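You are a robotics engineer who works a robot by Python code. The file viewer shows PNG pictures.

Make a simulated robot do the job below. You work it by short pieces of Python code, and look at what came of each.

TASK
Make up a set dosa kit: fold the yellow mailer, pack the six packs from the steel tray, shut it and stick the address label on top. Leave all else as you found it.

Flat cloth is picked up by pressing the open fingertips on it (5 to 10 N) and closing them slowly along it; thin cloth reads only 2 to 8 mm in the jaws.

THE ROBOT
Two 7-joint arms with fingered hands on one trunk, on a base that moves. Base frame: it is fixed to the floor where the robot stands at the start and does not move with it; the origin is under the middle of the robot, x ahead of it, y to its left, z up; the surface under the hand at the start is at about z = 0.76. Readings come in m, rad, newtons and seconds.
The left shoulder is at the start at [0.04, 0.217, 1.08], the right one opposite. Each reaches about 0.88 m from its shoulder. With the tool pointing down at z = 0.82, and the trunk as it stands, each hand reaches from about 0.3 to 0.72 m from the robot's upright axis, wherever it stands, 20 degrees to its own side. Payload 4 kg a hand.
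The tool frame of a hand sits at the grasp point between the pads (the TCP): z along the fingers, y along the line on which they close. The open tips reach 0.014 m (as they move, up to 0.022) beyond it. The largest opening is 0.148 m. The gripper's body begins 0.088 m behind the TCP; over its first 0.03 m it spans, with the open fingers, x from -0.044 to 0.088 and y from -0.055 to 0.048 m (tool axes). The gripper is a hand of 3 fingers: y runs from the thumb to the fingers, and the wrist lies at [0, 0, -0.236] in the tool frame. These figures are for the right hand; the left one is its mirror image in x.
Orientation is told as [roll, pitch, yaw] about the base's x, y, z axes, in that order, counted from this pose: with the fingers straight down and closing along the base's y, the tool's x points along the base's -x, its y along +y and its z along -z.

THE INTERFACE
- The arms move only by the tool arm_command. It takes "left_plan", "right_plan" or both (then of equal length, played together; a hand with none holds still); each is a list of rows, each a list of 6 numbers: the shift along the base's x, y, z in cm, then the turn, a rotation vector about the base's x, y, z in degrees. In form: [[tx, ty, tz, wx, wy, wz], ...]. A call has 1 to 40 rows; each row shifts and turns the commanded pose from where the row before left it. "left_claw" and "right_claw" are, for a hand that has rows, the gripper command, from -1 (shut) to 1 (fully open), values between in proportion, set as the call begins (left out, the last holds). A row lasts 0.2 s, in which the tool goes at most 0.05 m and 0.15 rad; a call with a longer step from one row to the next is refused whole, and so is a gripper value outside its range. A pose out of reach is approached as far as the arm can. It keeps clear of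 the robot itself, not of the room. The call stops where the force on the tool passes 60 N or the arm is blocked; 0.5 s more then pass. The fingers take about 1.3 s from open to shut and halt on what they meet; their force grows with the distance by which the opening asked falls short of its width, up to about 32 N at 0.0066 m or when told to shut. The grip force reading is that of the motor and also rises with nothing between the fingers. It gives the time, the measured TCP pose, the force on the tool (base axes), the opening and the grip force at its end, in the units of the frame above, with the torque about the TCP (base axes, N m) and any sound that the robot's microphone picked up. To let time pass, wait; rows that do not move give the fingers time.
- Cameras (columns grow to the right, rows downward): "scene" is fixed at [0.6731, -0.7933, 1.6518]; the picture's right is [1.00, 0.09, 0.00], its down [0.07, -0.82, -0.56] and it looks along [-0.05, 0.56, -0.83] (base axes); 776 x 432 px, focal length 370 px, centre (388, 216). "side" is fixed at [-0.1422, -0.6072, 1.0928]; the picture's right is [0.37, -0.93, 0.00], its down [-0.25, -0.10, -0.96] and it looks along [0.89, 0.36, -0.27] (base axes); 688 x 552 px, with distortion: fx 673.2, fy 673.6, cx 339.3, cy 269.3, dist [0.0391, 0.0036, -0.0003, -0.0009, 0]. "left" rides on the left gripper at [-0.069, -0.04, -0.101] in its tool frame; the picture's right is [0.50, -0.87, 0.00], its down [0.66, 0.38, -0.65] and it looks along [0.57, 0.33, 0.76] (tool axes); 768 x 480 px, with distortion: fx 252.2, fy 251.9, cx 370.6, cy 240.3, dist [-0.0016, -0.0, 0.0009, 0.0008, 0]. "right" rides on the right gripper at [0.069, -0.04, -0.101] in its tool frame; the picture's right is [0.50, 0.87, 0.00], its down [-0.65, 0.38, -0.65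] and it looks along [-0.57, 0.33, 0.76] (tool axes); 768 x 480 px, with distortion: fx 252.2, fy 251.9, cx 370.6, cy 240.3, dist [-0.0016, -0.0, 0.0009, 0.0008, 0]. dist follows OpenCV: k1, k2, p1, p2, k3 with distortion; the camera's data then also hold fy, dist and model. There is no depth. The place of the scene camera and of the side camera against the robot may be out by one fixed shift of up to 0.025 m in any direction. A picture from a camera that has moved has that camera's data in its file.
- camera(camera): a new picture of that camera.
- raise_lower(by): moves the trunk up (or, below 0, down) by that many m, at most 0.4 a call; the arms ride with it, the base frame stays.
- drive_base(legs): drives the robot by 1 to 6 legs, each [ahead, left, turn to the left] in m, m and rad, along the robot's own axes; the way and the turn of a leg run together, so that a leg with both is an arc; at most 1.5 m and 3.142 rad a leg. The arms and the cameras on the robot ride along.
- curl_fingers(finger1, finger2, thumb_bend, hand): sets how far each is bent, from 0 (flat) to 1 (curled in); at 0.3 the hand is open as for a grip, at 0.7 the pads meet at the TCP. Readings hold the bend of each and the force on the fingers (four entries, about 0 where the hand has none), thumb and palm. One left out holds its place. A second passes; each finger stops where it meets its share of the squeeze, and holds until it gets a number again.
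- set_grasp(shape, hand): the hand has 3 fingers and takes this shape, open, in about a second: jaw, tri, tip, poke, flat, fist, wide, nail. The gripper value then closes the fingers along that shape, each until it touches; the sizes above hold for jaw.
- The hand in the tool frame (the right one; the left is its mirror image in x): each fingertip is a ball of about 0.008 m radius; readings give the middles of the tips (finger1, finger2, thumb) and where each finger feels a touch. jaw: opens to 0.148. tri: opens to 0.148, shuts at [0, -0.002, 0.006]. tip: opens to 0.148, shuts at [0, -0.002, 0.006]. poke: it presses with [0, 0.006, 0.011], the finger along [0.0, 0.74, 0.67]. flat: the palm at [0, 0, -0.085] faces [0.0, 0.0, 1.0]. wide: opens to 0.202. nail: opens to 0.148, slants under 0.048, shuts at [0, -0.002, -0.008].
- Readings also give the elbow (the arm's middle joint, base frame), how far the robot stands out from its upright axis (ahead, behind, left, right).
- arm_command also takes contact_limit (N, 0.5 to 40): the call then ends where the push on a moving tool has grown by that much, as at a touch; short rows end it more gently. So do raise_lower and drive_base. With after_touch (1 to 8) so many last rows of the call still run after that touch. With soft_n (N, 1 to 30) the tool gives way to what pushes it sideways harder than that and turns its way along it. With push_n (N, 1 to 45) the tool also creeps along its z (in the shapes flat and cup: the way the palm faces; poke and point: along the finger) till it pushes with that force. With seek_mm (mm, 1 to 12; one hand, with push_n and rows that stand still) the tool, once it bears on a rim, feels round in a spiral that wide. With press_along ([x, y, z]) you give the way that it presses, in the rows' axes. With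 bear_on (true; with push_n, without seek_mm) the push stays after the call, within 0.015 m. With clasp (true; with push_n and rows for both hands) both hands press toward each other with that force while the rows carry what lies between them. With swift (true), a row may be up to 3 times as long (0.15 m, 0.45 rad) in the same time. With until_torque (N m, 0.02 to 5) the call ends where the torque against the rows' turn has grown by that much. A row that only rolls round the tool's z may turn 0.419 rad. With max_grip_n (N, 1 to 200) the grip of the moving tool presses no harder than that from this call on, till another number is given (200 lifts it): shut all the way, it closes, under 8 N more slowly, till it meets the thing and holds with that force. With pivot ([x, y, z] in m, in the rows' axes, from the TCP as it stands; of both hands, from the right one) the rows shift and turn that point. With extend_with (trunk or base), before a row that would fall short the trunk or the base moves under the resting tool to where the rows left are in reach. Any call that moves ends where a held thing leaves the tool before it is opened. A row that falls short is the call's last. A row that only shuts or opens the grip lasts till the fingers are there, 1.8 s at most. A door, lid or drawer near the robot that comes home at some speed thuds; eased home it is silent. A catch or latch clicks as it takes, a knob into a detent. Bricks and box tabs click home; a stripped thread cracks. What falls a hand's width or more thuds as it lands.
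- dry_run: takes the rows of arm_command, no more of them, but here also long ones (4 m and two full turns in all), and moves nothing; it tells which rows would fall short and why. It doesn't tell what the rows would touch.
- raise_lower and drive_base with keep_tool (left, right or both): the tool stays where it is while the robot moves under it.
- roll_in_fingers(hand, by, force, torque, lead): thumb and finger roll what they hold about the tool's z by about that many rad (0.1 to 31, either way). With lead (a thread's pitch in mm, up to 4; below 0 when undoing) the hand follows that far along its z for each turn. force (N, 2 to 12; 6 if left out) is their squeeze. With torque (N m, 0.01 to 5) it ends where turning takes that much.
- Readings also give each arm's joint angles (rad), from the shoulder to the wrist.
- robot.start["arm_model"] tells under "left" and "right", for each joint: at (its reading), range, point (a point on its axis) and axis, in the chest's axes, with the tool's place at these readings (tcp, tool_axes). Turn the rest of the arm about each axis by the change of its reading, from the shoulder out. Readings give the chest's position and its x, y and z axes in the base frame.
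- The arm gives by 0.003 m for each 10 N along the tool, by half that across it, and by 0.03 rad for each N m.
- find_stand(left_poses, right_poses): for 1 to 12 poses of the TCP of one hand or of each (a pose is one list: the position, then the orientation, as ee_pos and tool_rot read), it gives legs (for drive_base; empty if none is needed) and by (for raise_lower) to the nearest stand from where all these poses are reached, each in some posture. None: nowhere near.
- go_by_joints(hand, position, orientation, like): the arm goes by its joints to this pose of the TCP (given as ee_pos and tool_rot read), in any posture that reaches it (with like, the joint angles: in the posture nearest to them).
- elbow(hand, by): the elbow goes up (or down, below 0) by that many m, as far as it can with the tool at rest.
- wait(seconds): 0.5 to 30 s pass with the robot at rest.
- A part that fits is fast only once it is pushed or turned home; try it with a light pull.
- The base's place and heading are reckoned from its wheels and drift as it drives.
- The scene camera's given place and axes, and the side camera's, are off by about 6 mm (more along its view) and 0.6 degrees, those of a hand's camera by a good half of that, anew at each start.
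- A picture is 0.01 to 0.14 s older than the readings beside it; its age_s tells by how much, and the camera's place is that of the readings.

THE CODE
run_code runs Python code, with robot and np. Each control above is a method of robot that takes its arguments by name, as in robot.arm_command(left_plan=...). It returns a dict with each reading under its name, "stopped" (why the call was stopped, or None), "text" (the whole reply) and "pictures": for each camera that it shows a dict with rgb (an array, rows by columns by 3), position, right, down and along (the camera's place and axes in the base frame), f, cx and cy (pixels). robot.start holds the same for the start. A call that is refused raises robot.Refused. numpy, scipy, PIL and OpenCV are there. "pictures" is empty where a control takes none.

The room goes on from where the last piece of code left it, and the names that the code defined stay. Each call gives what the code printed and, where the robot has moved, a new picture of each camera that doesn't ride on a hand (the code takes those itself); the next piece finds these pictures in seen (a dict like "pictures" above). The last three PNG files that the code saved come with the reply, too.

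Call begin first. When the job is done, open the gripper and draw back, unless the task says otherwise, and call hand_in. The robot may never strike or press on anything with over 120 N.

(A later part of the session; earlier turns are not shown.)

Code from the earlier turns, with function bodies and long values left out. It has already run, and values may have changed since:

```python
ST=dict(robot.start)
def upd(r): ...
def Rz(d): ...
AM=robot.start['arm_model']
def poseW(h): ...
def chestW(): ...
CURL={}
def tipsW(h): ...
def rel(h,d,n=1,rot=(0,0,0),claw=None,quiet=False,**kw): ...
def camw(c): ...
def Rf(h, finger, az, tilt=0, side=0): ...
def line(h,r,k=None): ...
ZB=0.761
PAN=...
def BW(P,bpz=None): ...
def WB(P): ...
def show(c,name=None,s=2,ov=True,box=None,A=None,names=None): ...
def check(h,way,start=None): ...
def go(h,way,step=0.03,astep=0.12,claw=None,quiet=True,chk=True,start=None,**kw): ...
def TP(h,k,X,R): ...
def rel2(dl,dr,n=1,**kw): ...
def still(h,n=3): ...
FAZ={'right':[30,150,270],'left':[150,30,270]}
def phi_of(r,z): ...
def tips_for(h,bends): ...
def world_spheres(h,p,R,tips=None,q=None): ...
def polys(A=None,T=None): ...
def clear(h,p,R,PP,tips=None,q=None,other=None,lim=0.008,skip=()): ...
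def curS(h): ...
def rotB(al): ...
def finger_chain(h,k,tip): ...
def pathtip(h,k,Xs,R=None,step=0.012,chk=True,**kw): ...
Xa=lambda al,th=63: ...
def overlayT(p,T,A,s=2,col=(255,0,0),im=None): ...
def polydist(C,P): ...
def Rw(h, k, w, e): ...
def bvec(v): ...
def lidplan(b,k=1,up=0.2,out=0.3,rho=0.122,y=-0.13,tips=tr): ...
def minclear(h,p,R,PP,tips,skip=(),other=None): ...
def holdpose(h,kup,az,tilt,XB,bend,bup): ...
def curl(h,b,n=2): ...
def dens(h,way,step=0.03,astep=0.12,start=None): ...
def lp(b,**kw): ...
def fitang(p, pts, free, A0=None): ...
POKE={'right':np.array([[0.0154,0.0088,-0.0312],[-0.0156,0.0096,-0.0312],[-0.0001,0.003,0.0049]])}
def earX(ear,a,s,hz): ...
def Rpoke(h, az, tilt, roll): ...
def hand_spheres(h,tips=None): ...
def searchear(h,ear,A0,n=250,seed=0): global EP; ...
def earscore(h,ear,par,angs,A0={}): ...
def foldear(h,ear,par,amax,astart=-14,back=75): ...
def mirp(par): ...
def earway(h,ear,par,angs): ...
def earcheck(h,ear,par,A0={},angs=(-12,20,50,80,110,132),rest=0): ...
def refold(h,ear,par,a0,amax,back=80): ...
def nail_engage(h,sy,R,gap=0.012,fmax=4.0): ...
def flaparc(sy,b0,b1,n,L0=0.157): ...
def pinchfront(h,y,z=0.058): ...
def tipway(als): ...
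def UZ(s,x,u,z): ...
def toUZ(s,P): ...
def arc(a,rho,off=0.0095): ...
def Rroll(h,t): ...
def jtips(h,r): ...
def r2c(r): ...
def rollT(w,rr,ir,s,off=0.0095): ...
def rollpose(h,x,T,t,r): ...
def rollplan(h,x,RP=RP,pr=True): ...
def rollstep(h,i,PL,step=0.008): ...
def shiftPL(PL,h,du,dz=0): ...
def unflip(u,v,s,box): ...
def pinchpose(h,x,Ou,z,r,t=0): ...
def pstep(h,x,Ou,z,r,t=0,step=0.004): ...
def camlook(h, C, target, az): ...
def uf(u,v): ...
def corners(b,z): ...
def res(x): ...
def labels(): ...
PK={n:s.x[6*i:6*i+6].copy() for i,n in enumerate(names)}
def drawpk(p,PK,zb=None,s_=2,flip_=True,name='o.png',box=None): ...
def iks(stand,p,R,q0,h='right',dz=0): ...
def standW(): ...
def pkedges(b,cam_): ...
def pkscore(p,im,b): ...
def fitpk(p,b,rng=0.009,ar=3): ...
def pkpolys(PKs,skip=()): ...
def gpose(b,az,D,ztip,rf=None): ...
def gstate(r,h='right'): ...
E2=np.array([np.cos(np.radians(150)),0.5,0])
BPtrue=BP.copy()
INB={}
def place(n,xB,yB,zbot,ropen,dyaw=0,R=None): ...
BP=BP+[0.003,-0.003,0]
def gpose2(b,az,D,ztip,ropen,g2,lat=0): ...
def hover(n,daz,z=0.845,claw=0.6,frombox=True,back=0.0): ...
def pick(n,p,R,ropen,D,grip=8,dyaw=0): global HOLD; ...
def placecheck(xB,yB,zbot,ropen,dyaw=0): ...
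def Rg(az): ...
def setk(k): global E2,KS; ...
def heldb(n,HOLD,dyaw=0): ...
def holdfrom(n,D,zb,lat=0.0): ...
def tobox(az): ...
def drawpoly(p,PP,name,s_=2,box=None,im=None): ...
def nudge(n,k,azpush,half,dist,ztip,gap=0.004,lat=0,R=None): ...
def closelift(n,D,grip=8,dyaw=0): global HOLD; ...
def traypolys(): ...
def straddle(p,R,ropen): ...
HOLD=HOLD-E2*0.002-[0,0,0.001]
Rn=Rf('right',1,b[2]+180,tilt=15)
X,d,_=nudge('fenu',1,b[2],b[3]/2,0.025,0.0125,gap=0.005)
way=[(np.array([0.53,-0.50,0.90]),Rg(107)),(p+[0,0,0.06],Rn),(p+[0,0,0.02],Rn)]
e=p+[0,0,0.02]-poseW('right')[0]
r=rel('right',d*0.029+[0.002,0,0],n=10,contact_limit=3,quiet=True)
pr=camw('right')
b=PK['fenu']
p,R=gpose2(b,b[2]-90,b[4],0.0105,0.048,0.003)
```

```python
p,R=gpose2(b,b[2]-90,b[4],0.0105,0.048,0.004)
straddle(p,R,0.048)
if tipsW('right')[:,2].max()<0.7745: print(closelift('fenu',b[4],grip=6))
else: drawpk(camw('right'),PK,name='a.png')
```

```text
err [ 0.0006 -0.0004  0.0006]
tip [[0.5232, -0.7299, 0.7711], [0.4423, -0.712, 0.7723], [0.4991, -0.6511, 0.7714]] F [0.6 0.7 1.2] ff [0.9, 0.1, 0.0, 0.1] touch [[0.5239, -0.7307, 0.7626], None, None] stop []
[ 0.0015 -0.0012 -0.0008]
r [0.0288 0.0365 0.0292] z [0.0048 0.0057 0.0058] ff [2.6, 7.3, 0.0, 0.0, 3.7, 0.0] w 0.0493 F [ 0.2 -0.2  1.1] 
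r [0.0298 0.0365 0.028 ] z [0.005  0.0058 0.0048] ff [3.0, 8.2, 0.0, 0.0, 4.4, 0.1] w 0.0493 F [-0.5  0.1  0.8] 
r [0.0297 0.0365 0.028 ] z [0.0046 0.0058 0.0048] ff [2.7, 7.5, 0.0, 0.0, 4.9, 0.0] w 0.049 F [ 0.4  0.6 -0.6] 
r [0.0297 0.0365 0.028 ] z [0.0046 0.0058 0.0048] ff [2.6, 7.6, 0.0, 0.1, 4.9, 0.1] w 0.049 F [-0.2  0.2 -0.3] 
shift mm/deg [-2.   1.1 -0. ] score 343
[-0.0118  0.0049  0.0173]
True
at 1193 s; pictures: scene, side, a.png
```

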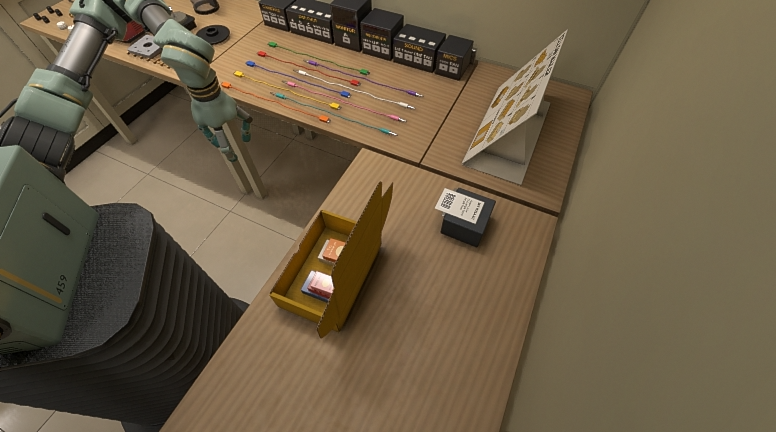

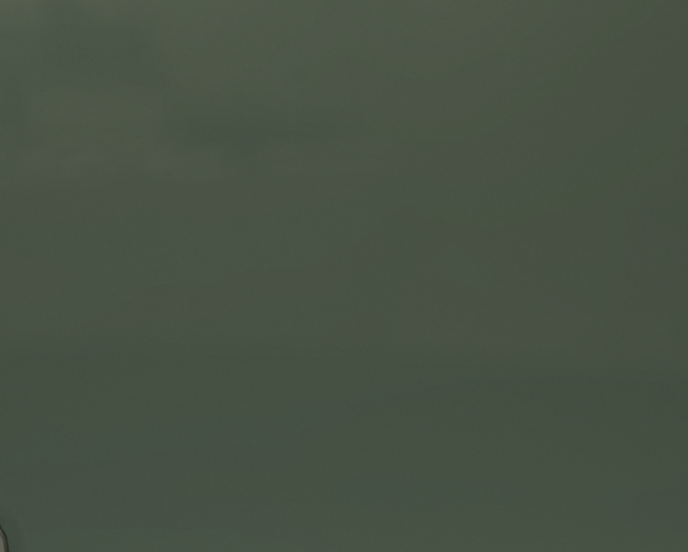

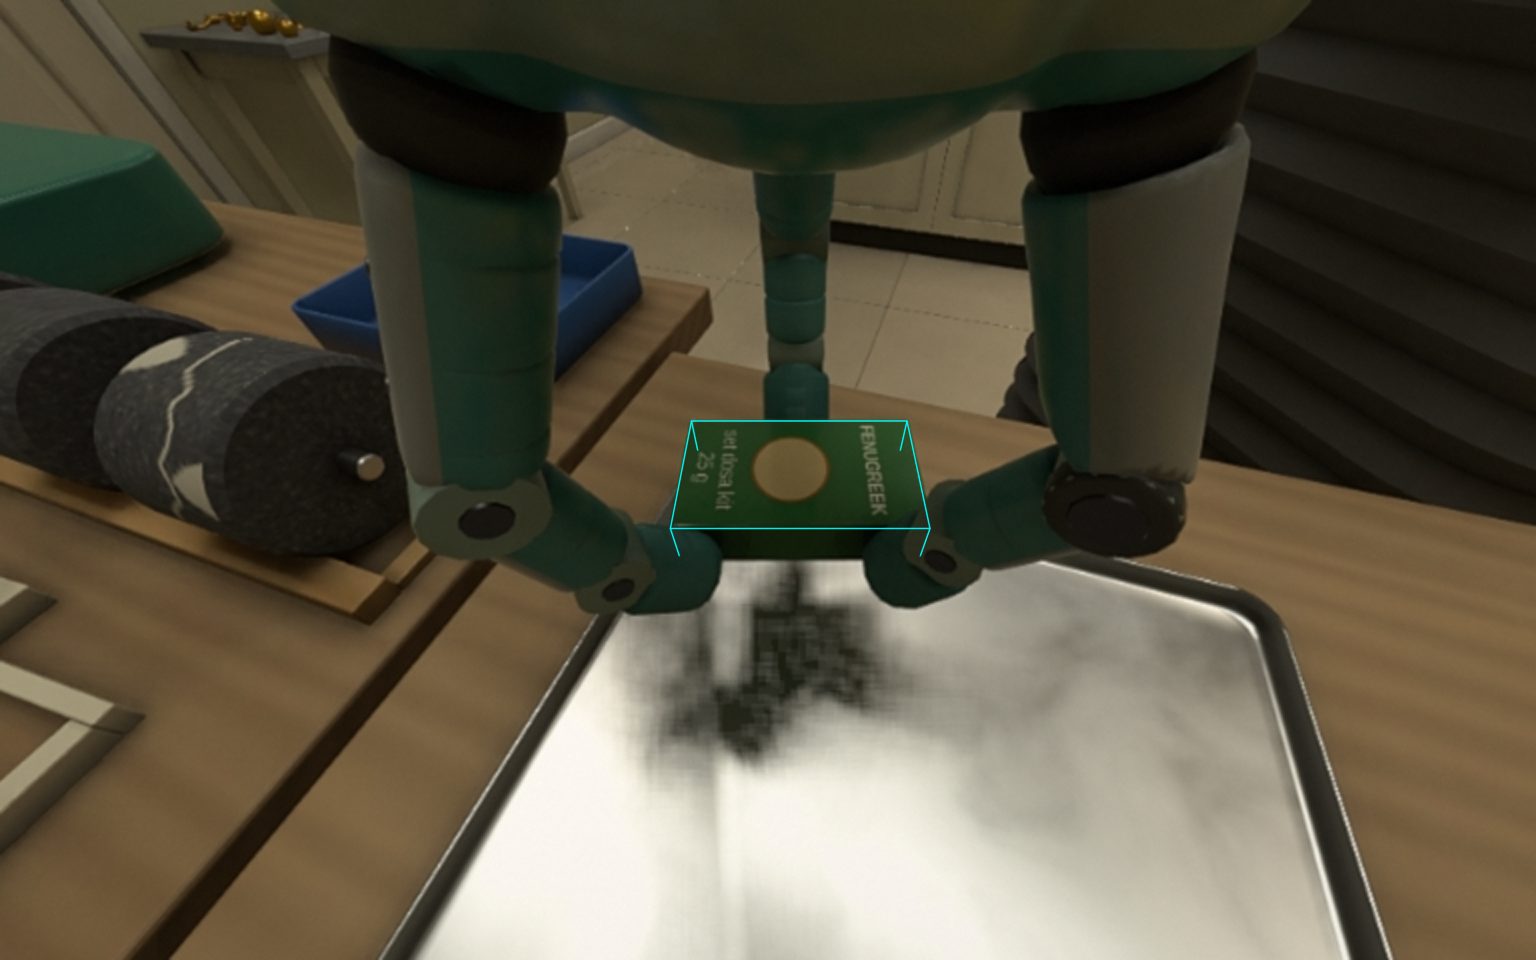

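```python
s_=placecheck(0.012,0.051,0.7625+0.0231+0.0172,0.046,dyaw=2)
tobox(90+BP[2])
pr=place('fenu',0.012,0.051,0.7625+0.0231+0.0172+0.001,0.046,dyaw=2); del PK['fenu']
show(pr,'b.png',ov=False)
```

```text
0.0 f1tip/urad_3 3, f1tip/urad_top 3, f0tip/urad_1 5, f0tip/urad_top 5, f2tip/urad_1 6, f2tip/urad_top 6, f0tip/urad_2 6
r [0.0297 0.0365 0.028 ] z [0.0046 0.0058 0.0048] ff [2.9, 7.4, 0.0, 0.0, 4.6, 0.1] w 0.0486 F [-0.9  0.2 -0.1] 
r [0.0297 0.0365 0.028 ] z [0.0046 0.0058 0.0048] ff [3.0, 7.3, 0.0, 0.0, 4.5, 0.1] w 0.0486 F [-0.8 -0.7 -0.6] 
r [0.0297 0.0365 0.028 ] z [0.0046 0.0058 0.0048] ff [3.1, 7.5, 0.1, 0.0, 4.6, 0.1] w 0.0486 F [ 0.4 -0.2 -0.3] stopped in row 9 (right hand): the force on the tool changed by as much as was asked; the commanded pose now lies on the row's line, as far along as the tool got
dz [0.0011 0.0011 0.0003]
r [0.0458 0.0463 0.0466] z [0.0059 0.006  0.0051] ff [0.1, 0.1, 0.0, 0.0, 0.0, 0.0] w 0.0764 F [ 0.3 -0.1  0.3] 
r [0.0458 0.0463 0.0466] z [0.0059 0.006  0.0051] ff [0.0, 0.1, 0.1, 0.1, 0.0, 0.0] w 0.0762 F [0.2 0.2 1.5] 
shift mm/deg [-0.8 -0.   0.7] score 428
[0.0123 0.0521 0.    ] 2.7
at 1211 s; pictures: scene, side, a.png, b.png
```

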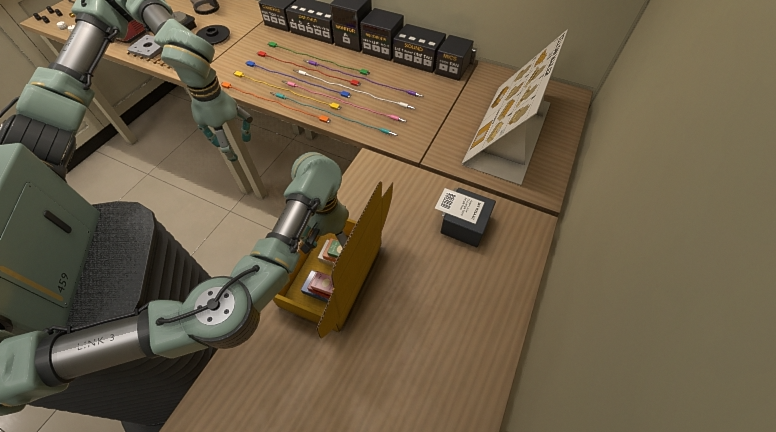

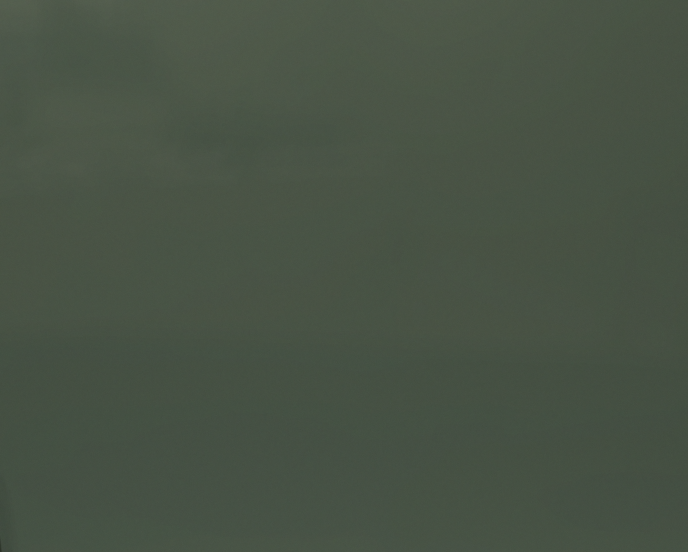

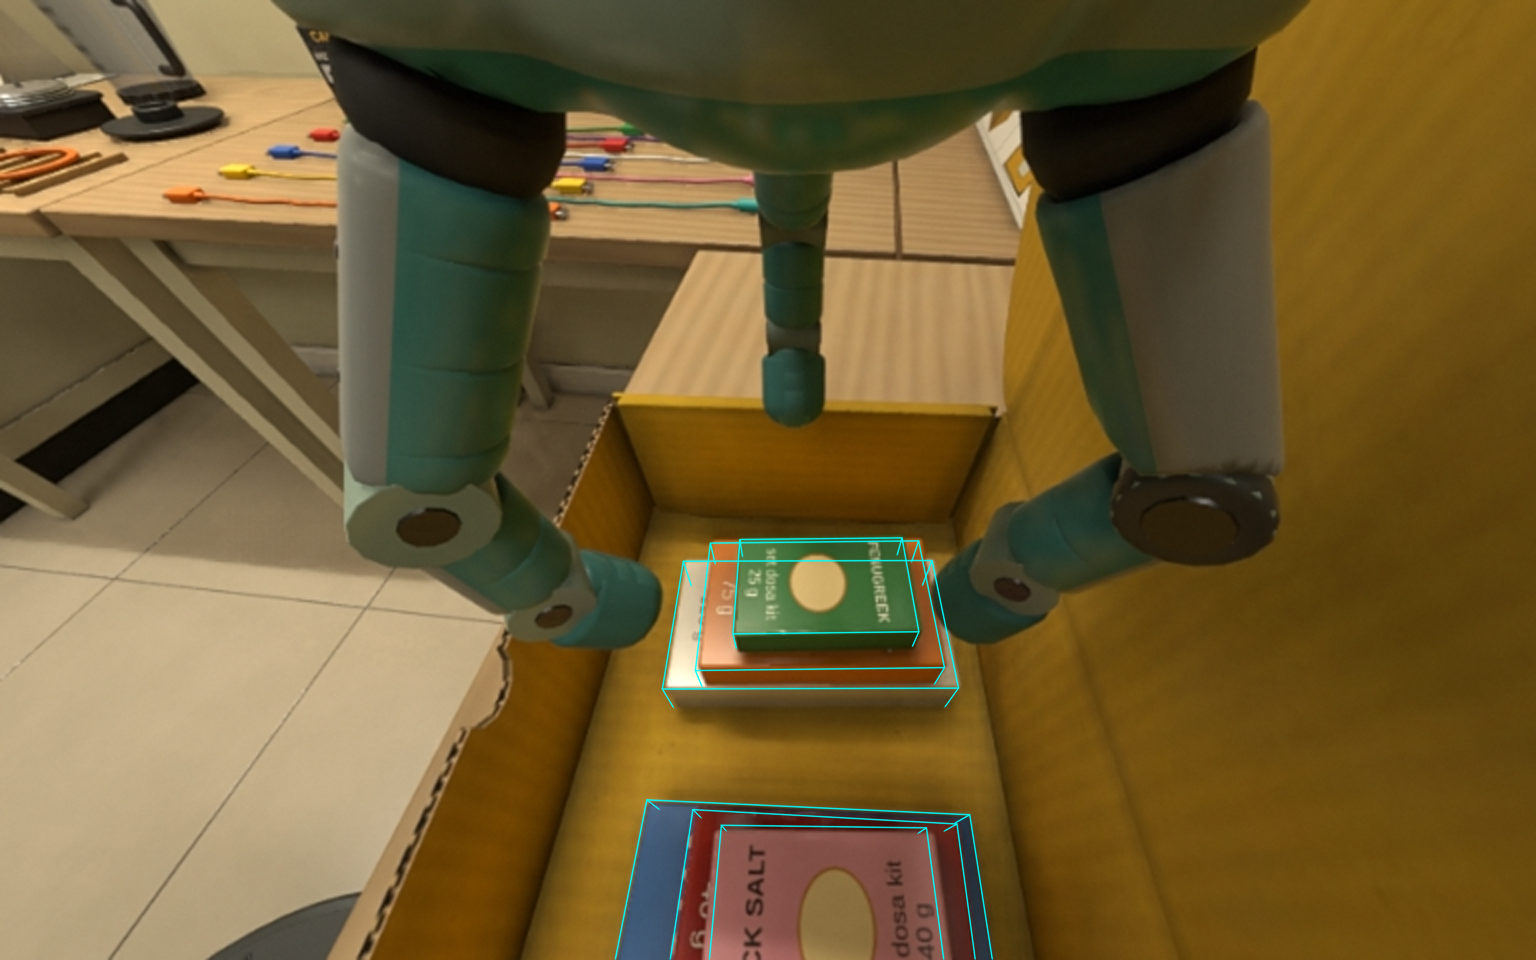

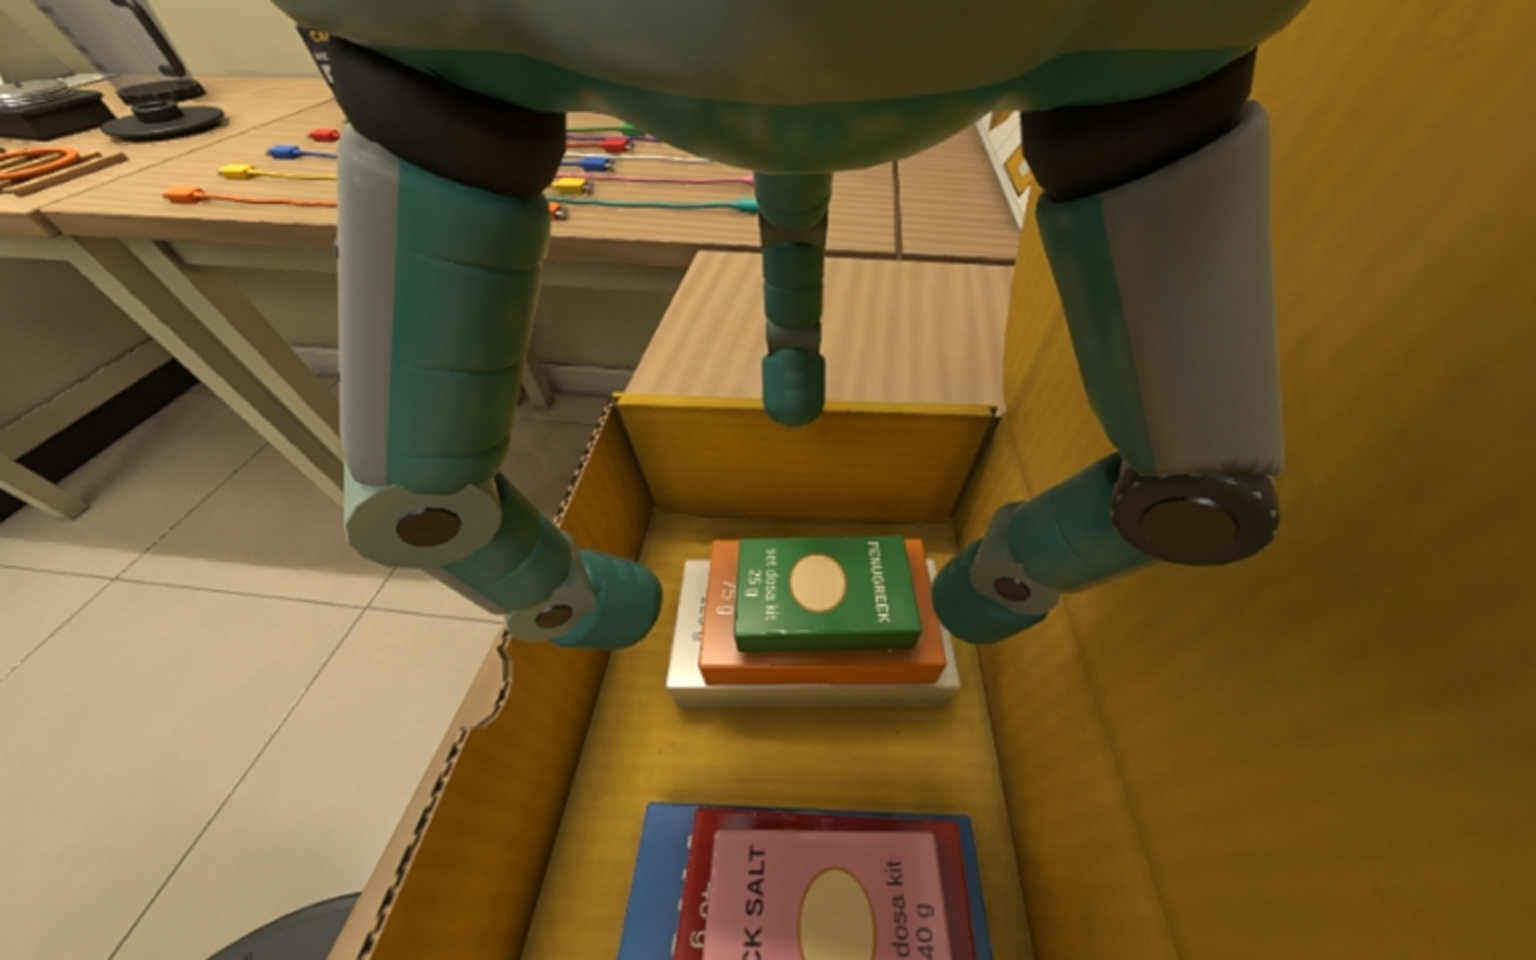

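```python
go('right',[(BW([-0.01,-0.24,0.16]),poseW('right')[1]),(np.array([0.575,-0.445,1.0]),Rf('right',1,125))],step=0.04)
rel('right',[0,0,0],n=1,claw=0.3,max_grip_n=200,quiet=True)
INBB={n:np.r_[WB([b[0],b[1],ZB])[:2],b[2]-BP[2],b[3:]] for n,b in INB.items()}
s0=standW(); print(s0)
r=upd(robot.drive_base(legs=[[0,0,float(-np.radians(s0[2]))]])); s0=standW(); print(r['stopped'],s0)
d=Rz(s0[2]).T@[0.02-s0[0],0.0-s0[1],0]
r=upd(robot.drive_base(legs=[[float(d[0]),float(d[1]),0.0]])); print(r['stopped'],standW(),ST['chest position'])
BP=BPtrue.copy()
print(poseW('right')[0],poseW('left')[0])
show('left','l.png'); show('right','r.png'); show('side','sd.png')
```

```text
[ 0.0607 -0.3429 35.2396]
None [ 0.0618 -0.3462  0.6903]
None [ 0.0158 -0.0017  1.034 ] [0.0483, -0.2187, 1.141]
[ 0.3877 -0.3743  1.0011] [0.3739 0.3014 1.0014]
at 1220 s; pictures: scene, side, l.png, r.png, sd.png
```

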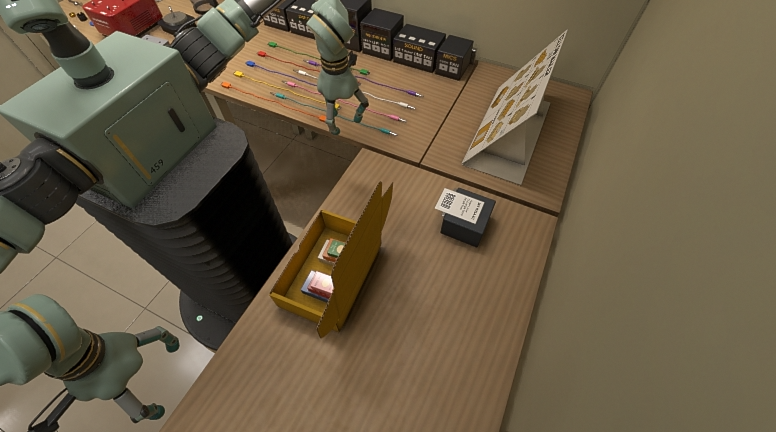

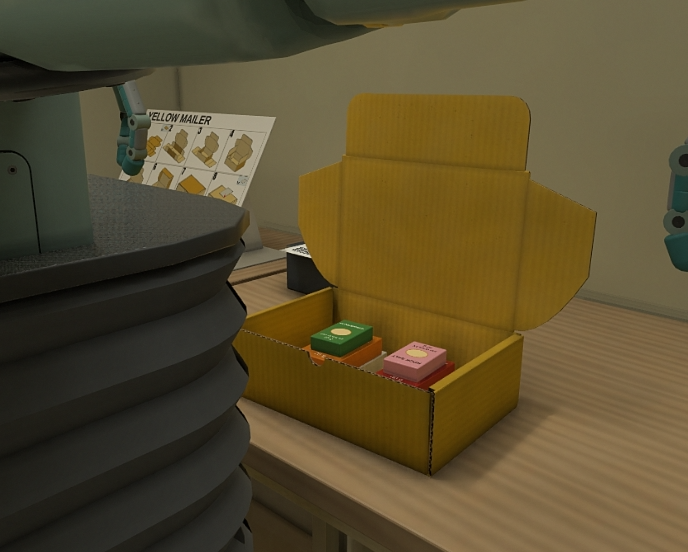

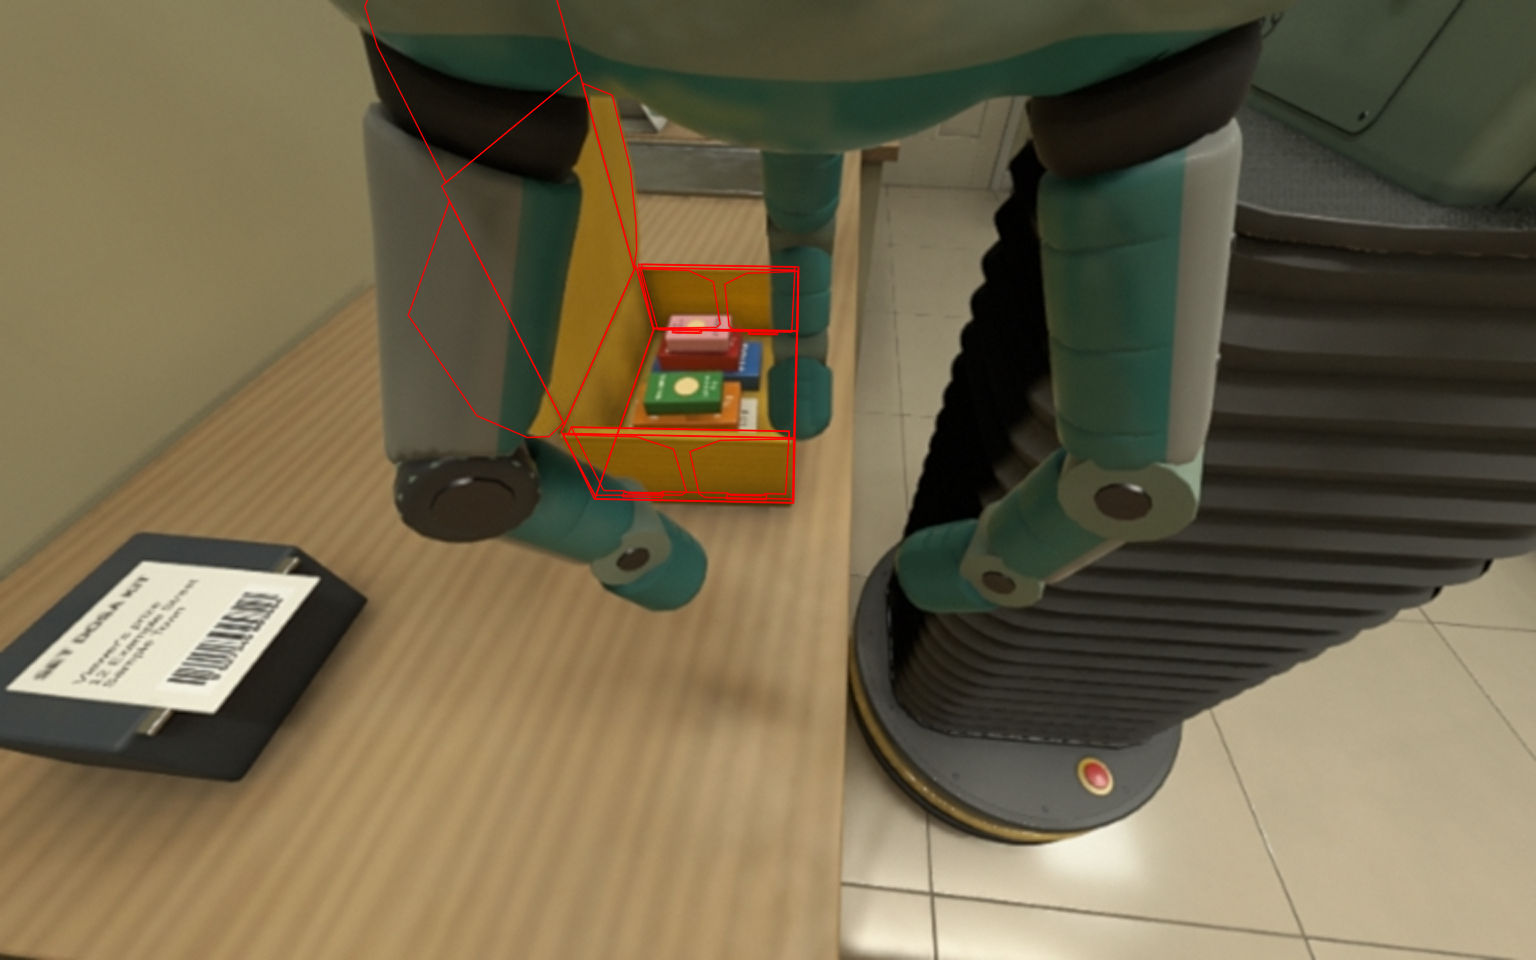

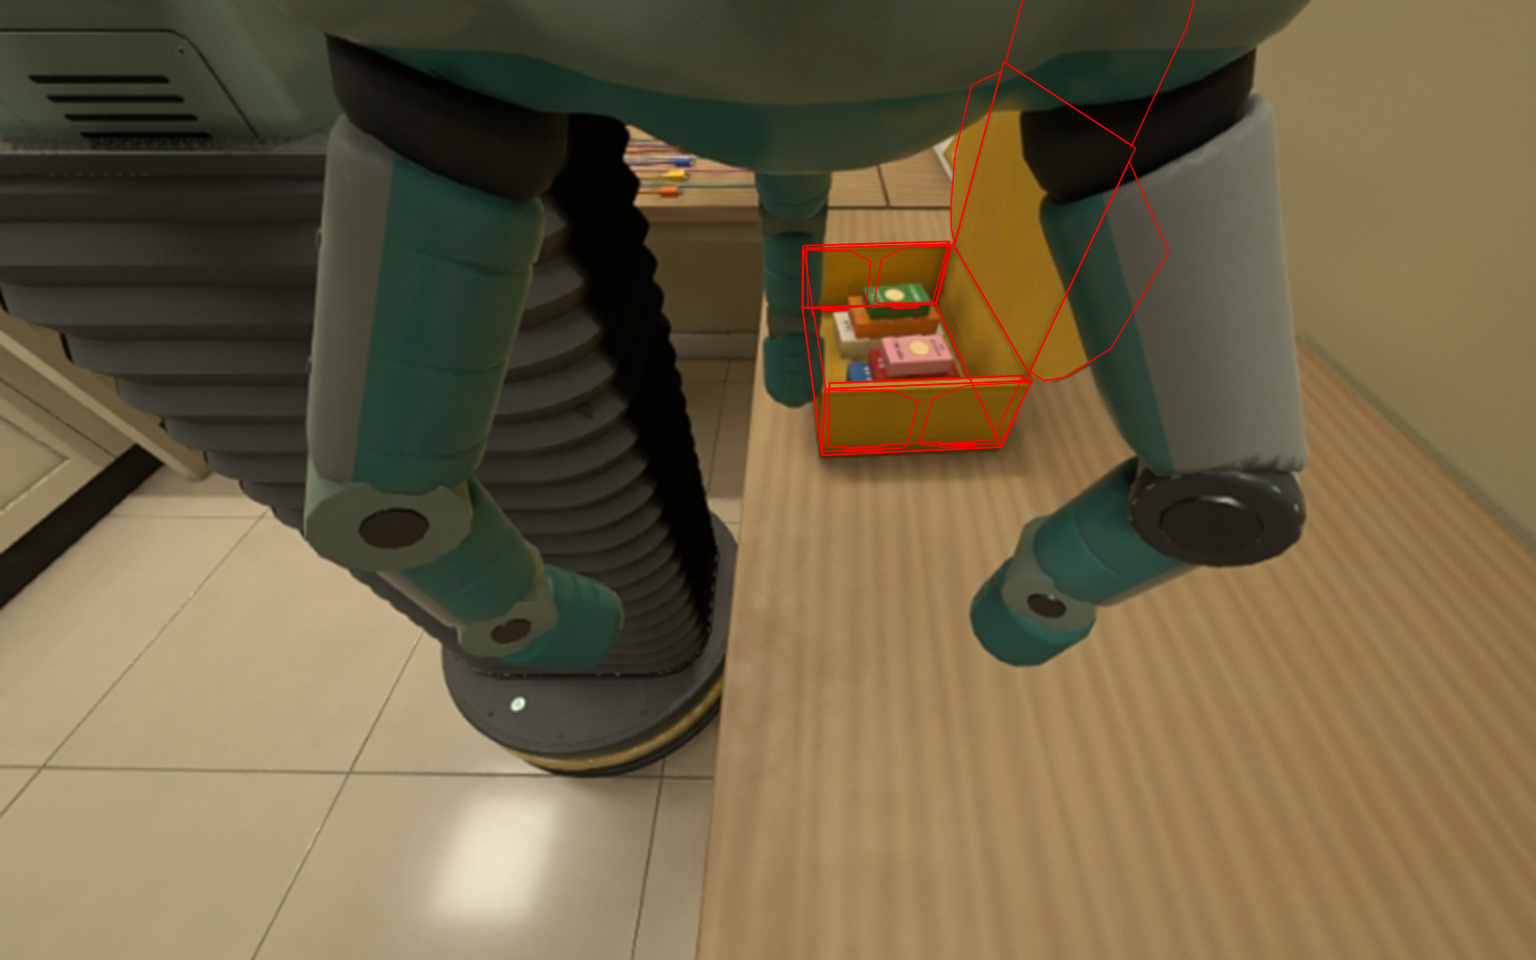

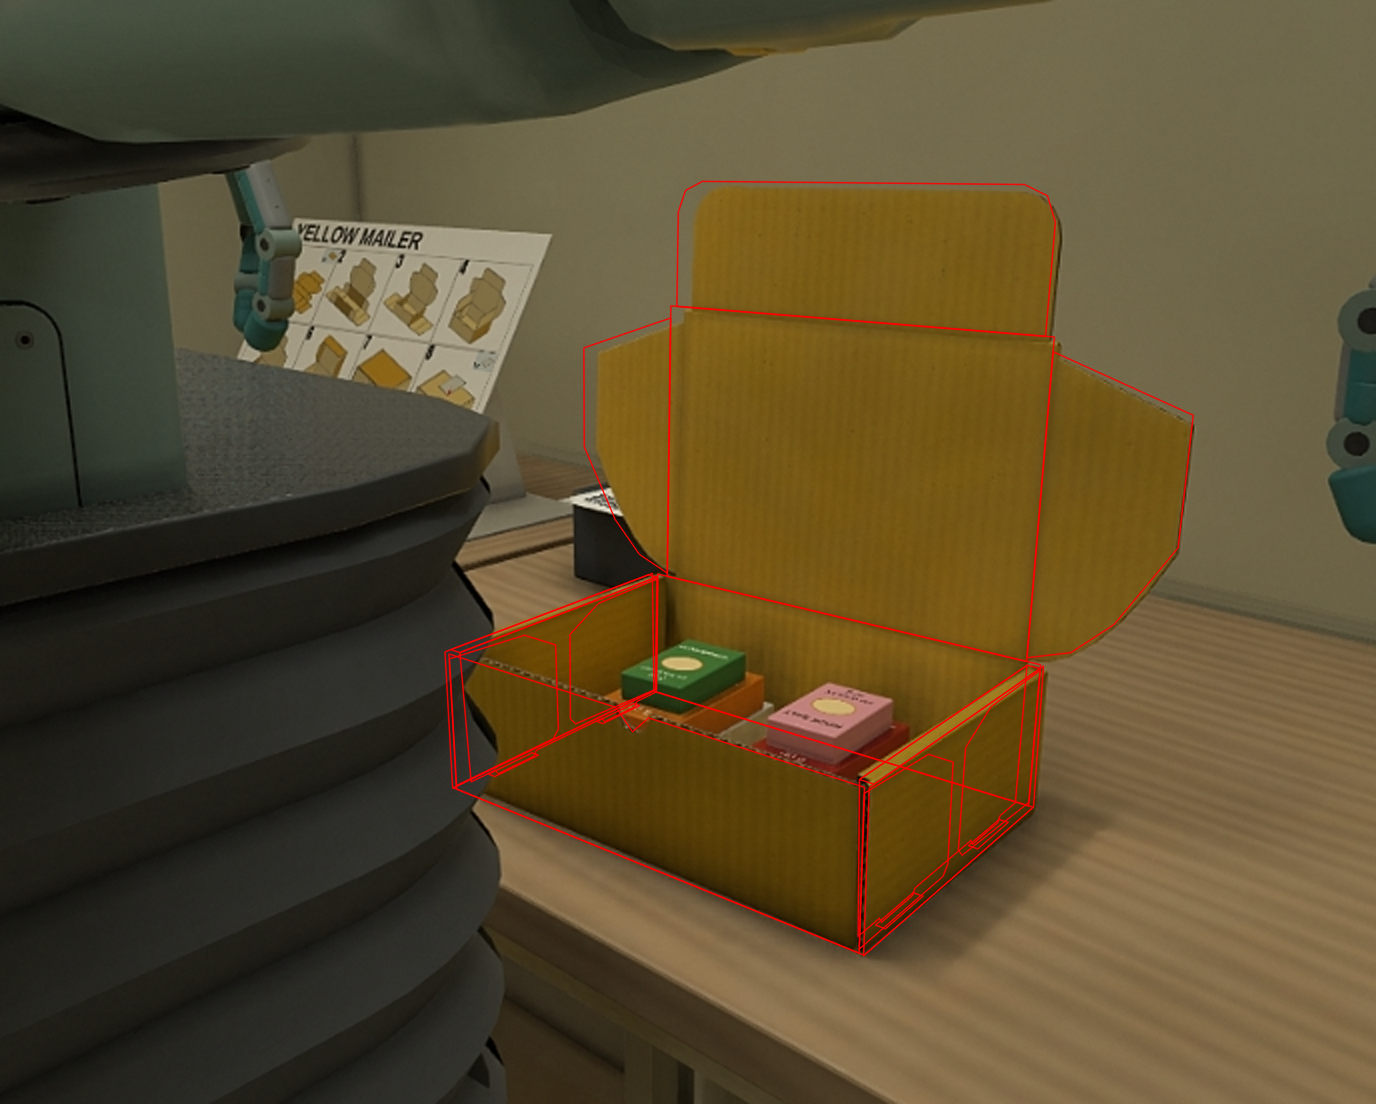

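```python
for k in ['B','L','T','DL','DR']: print(k,PAN[k])
print(FAZ, POKE, CURL)
show('scene',s=4,box=(200,100,550,432)); show('side')
print(ST['left_joint angles'],ST['right_joint angles'],standW())
print(AM['right']['range'])
```

```text
B (None, (0.0845, 0), (0, -1, 0), [(0.0845, 0.125), (0.162, 0.125), (0.162, -0.125), (0.0845, -0.125)])
L ('B', (0.162, 0), (0, -1, 0), [(0.162, 0.1175), (0.326, 0.1175), (0.326, -0.1175), (0.162, -0.1175)])
T ('L', (0.326, 0), (0, -1, 0), [(0.326, 0.113), (0.379, 0.113), (0.391, 0.108), (0.396, 0.096), (0.396, -0.096), (0.391, -0.108), (0.379, -0.113), (0.326, -0.113)])
DL ('L', (0, 0.1175), (1, 0, 0), [(0.164, 0.1175), (0.172, 0.14), (0.191, 0.16), (0.234, 0.186), (0.296, 0.186), (0.319, 0.1175)])
DR ('L', (0, -0.1175), (-1, 0, 0), [(0.164, -0.1175), (0.172, -0.14), (0.191, -0.16), (0.234, -0.186), (0.296, -0.186), (0.319, -0.1175)])
{'right': [30, 150, 270], 'left': [150, 30, 270]} {'right': array([[ 0.0154,  0.0088, -0.0312],
       [-0.0156,  0.0096, -0.0312],
       [-0.0001,  0.003 ,  0.0049]]), 'left': array([[-0.0154,  0.0088, -0.0312],
       [ 0.0156,  0.0096, -0.0312],
       [ 0.0001,  0.003 ,  0.0049]])} {0: [0.0971, 0.0564, -0.013], 0.15: [0.0862, 0.0509, -0.0036], 0.3: [0.0709, 0.04, 0.0051], 0.4: [0.0554, 0.0315, 0.0065], 0.5: [0.0392, 0.0234, 0.0051], 0.6: [0.0237, 0.0128, 0.0055], 0.7: [0.0069, 0.0039, 0.0067], 0.85: [-0.0117, -0.0067, -0.0159], 1.0: [-0.0175, -0.0093, -0.0452]}
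[2.337, 1.075, -2.168, 2.246, -1.772, 1.733, 1.108] [1.754, 1.3, -1.436, 2.135, -2.183, 2.269, 0.565] [ 0.0158 -0.0017  1.034 ]
[[-1.15192, 2.96706], [-0.40143, 2.56563], [-2.56563, 2.56563], [0.03491, 2.51327], [-2.86234, 2.86234], [-2.86234, 2.86234], [-3.00197, 3.00197]]
at 1220 s; pictures: scene.png, side.png
```

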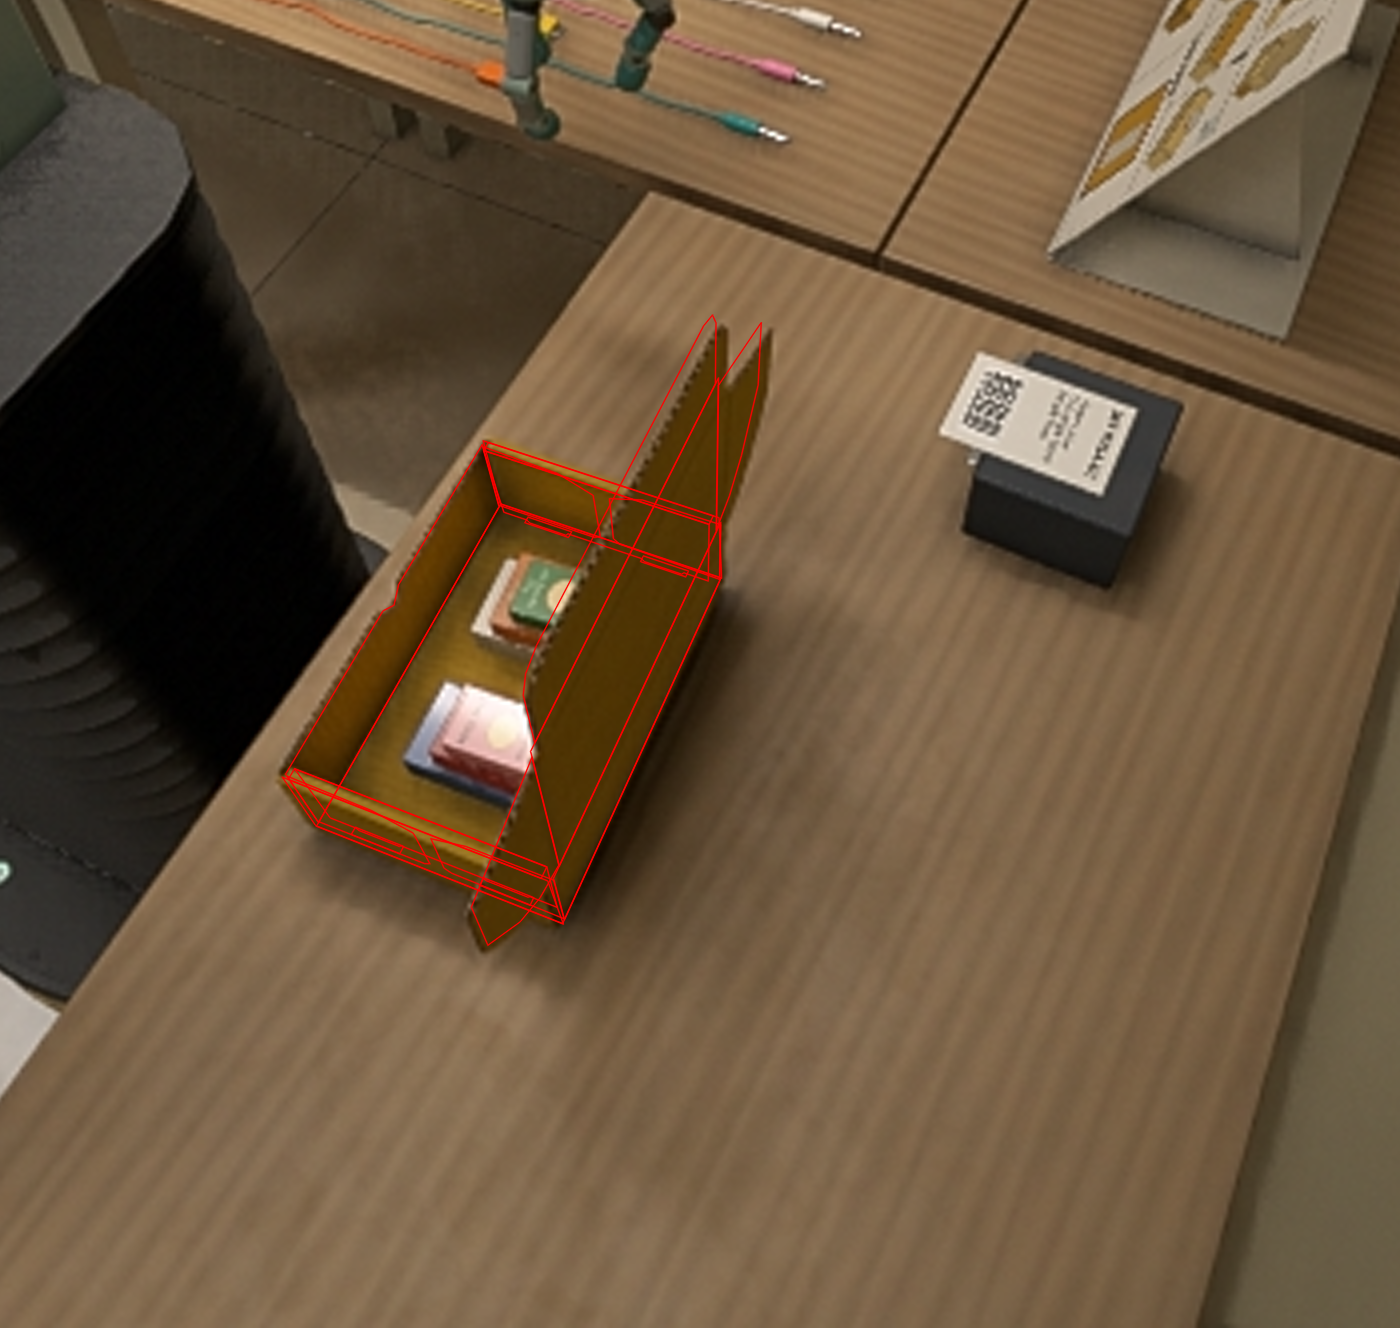

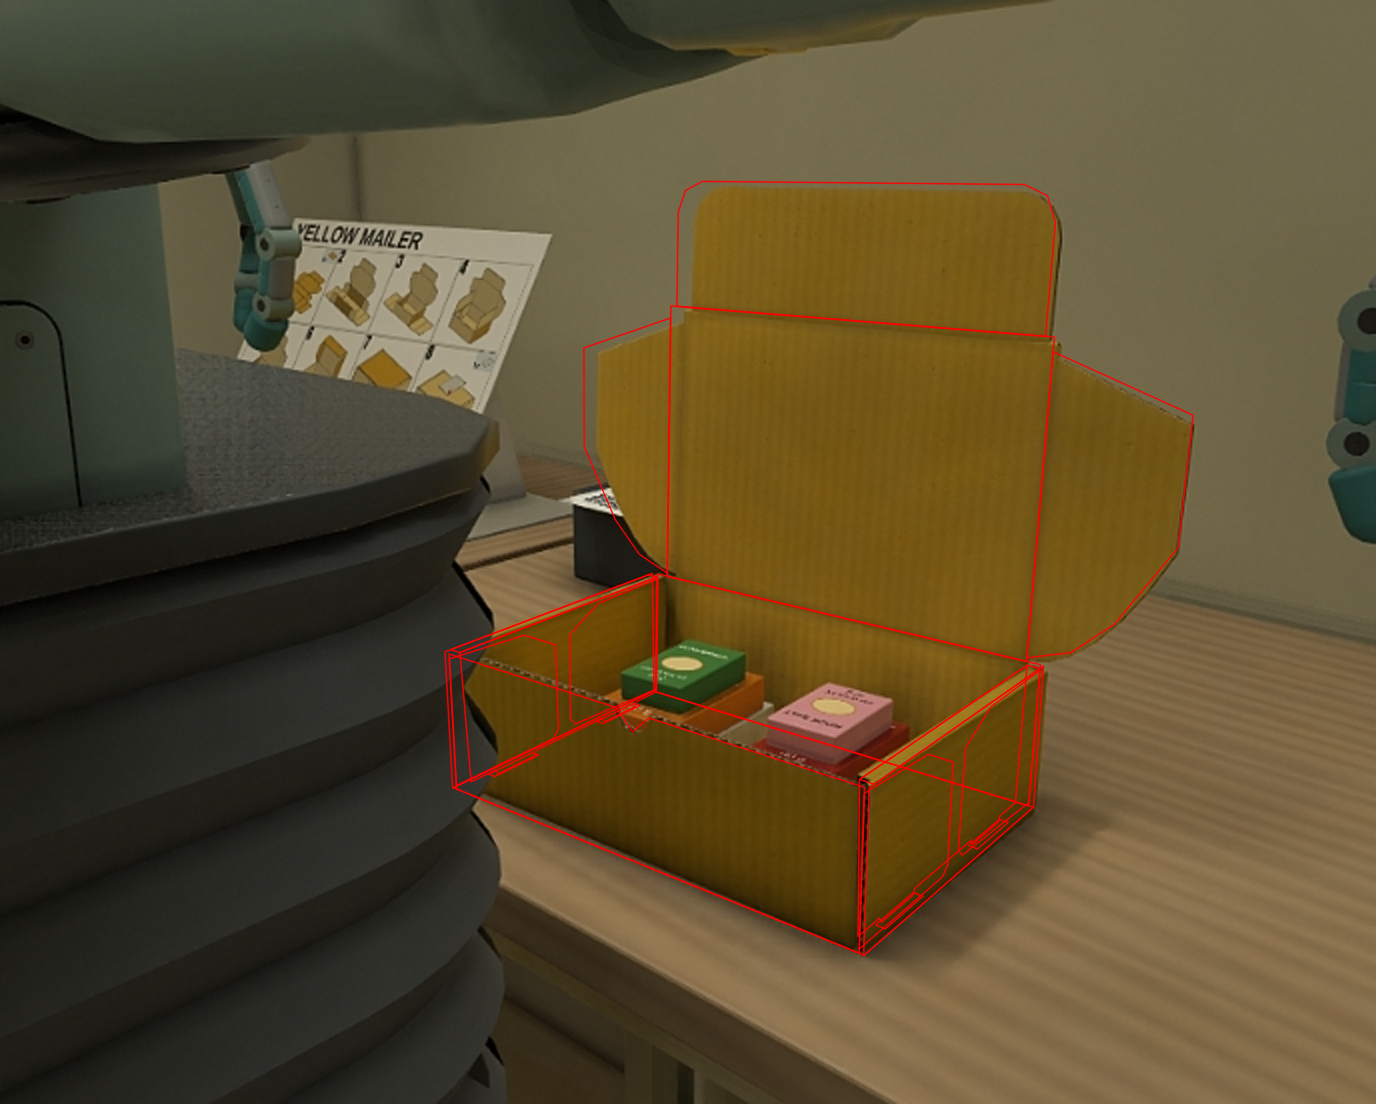

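```python
pl=show('left',ov=True); pr=show('right',ov=True)
print(poseW('left'),poseW('right'),chestW())
```

```text
(array([0.3739, 0.3014, 1.0014]), array([[ 0.5747, -0.8183, -0.0052],
       [-0.8184, -0.5747, -0.0012],
       [-0.002 ,  0.005 , -1.    ]])) (array([ 0.3877, -0.3743,  1.0011]), array([[-0.488 , -0.8729,  0.0005],
       [-0.8729,  0.488 ,  0.0009],
       [-0.001 ,  0.    , -1.    ]])) (array([ 0.0225, -0.0032,  1.141 ]), array([[ 0.9999, -0.0147,  0.0038],
       [ 0.0147,  0.9999, -0.0024],
       [-0.0038,  0.0025,  1.    ]]))
at 1220 s; pictures: left.png, right.png
```

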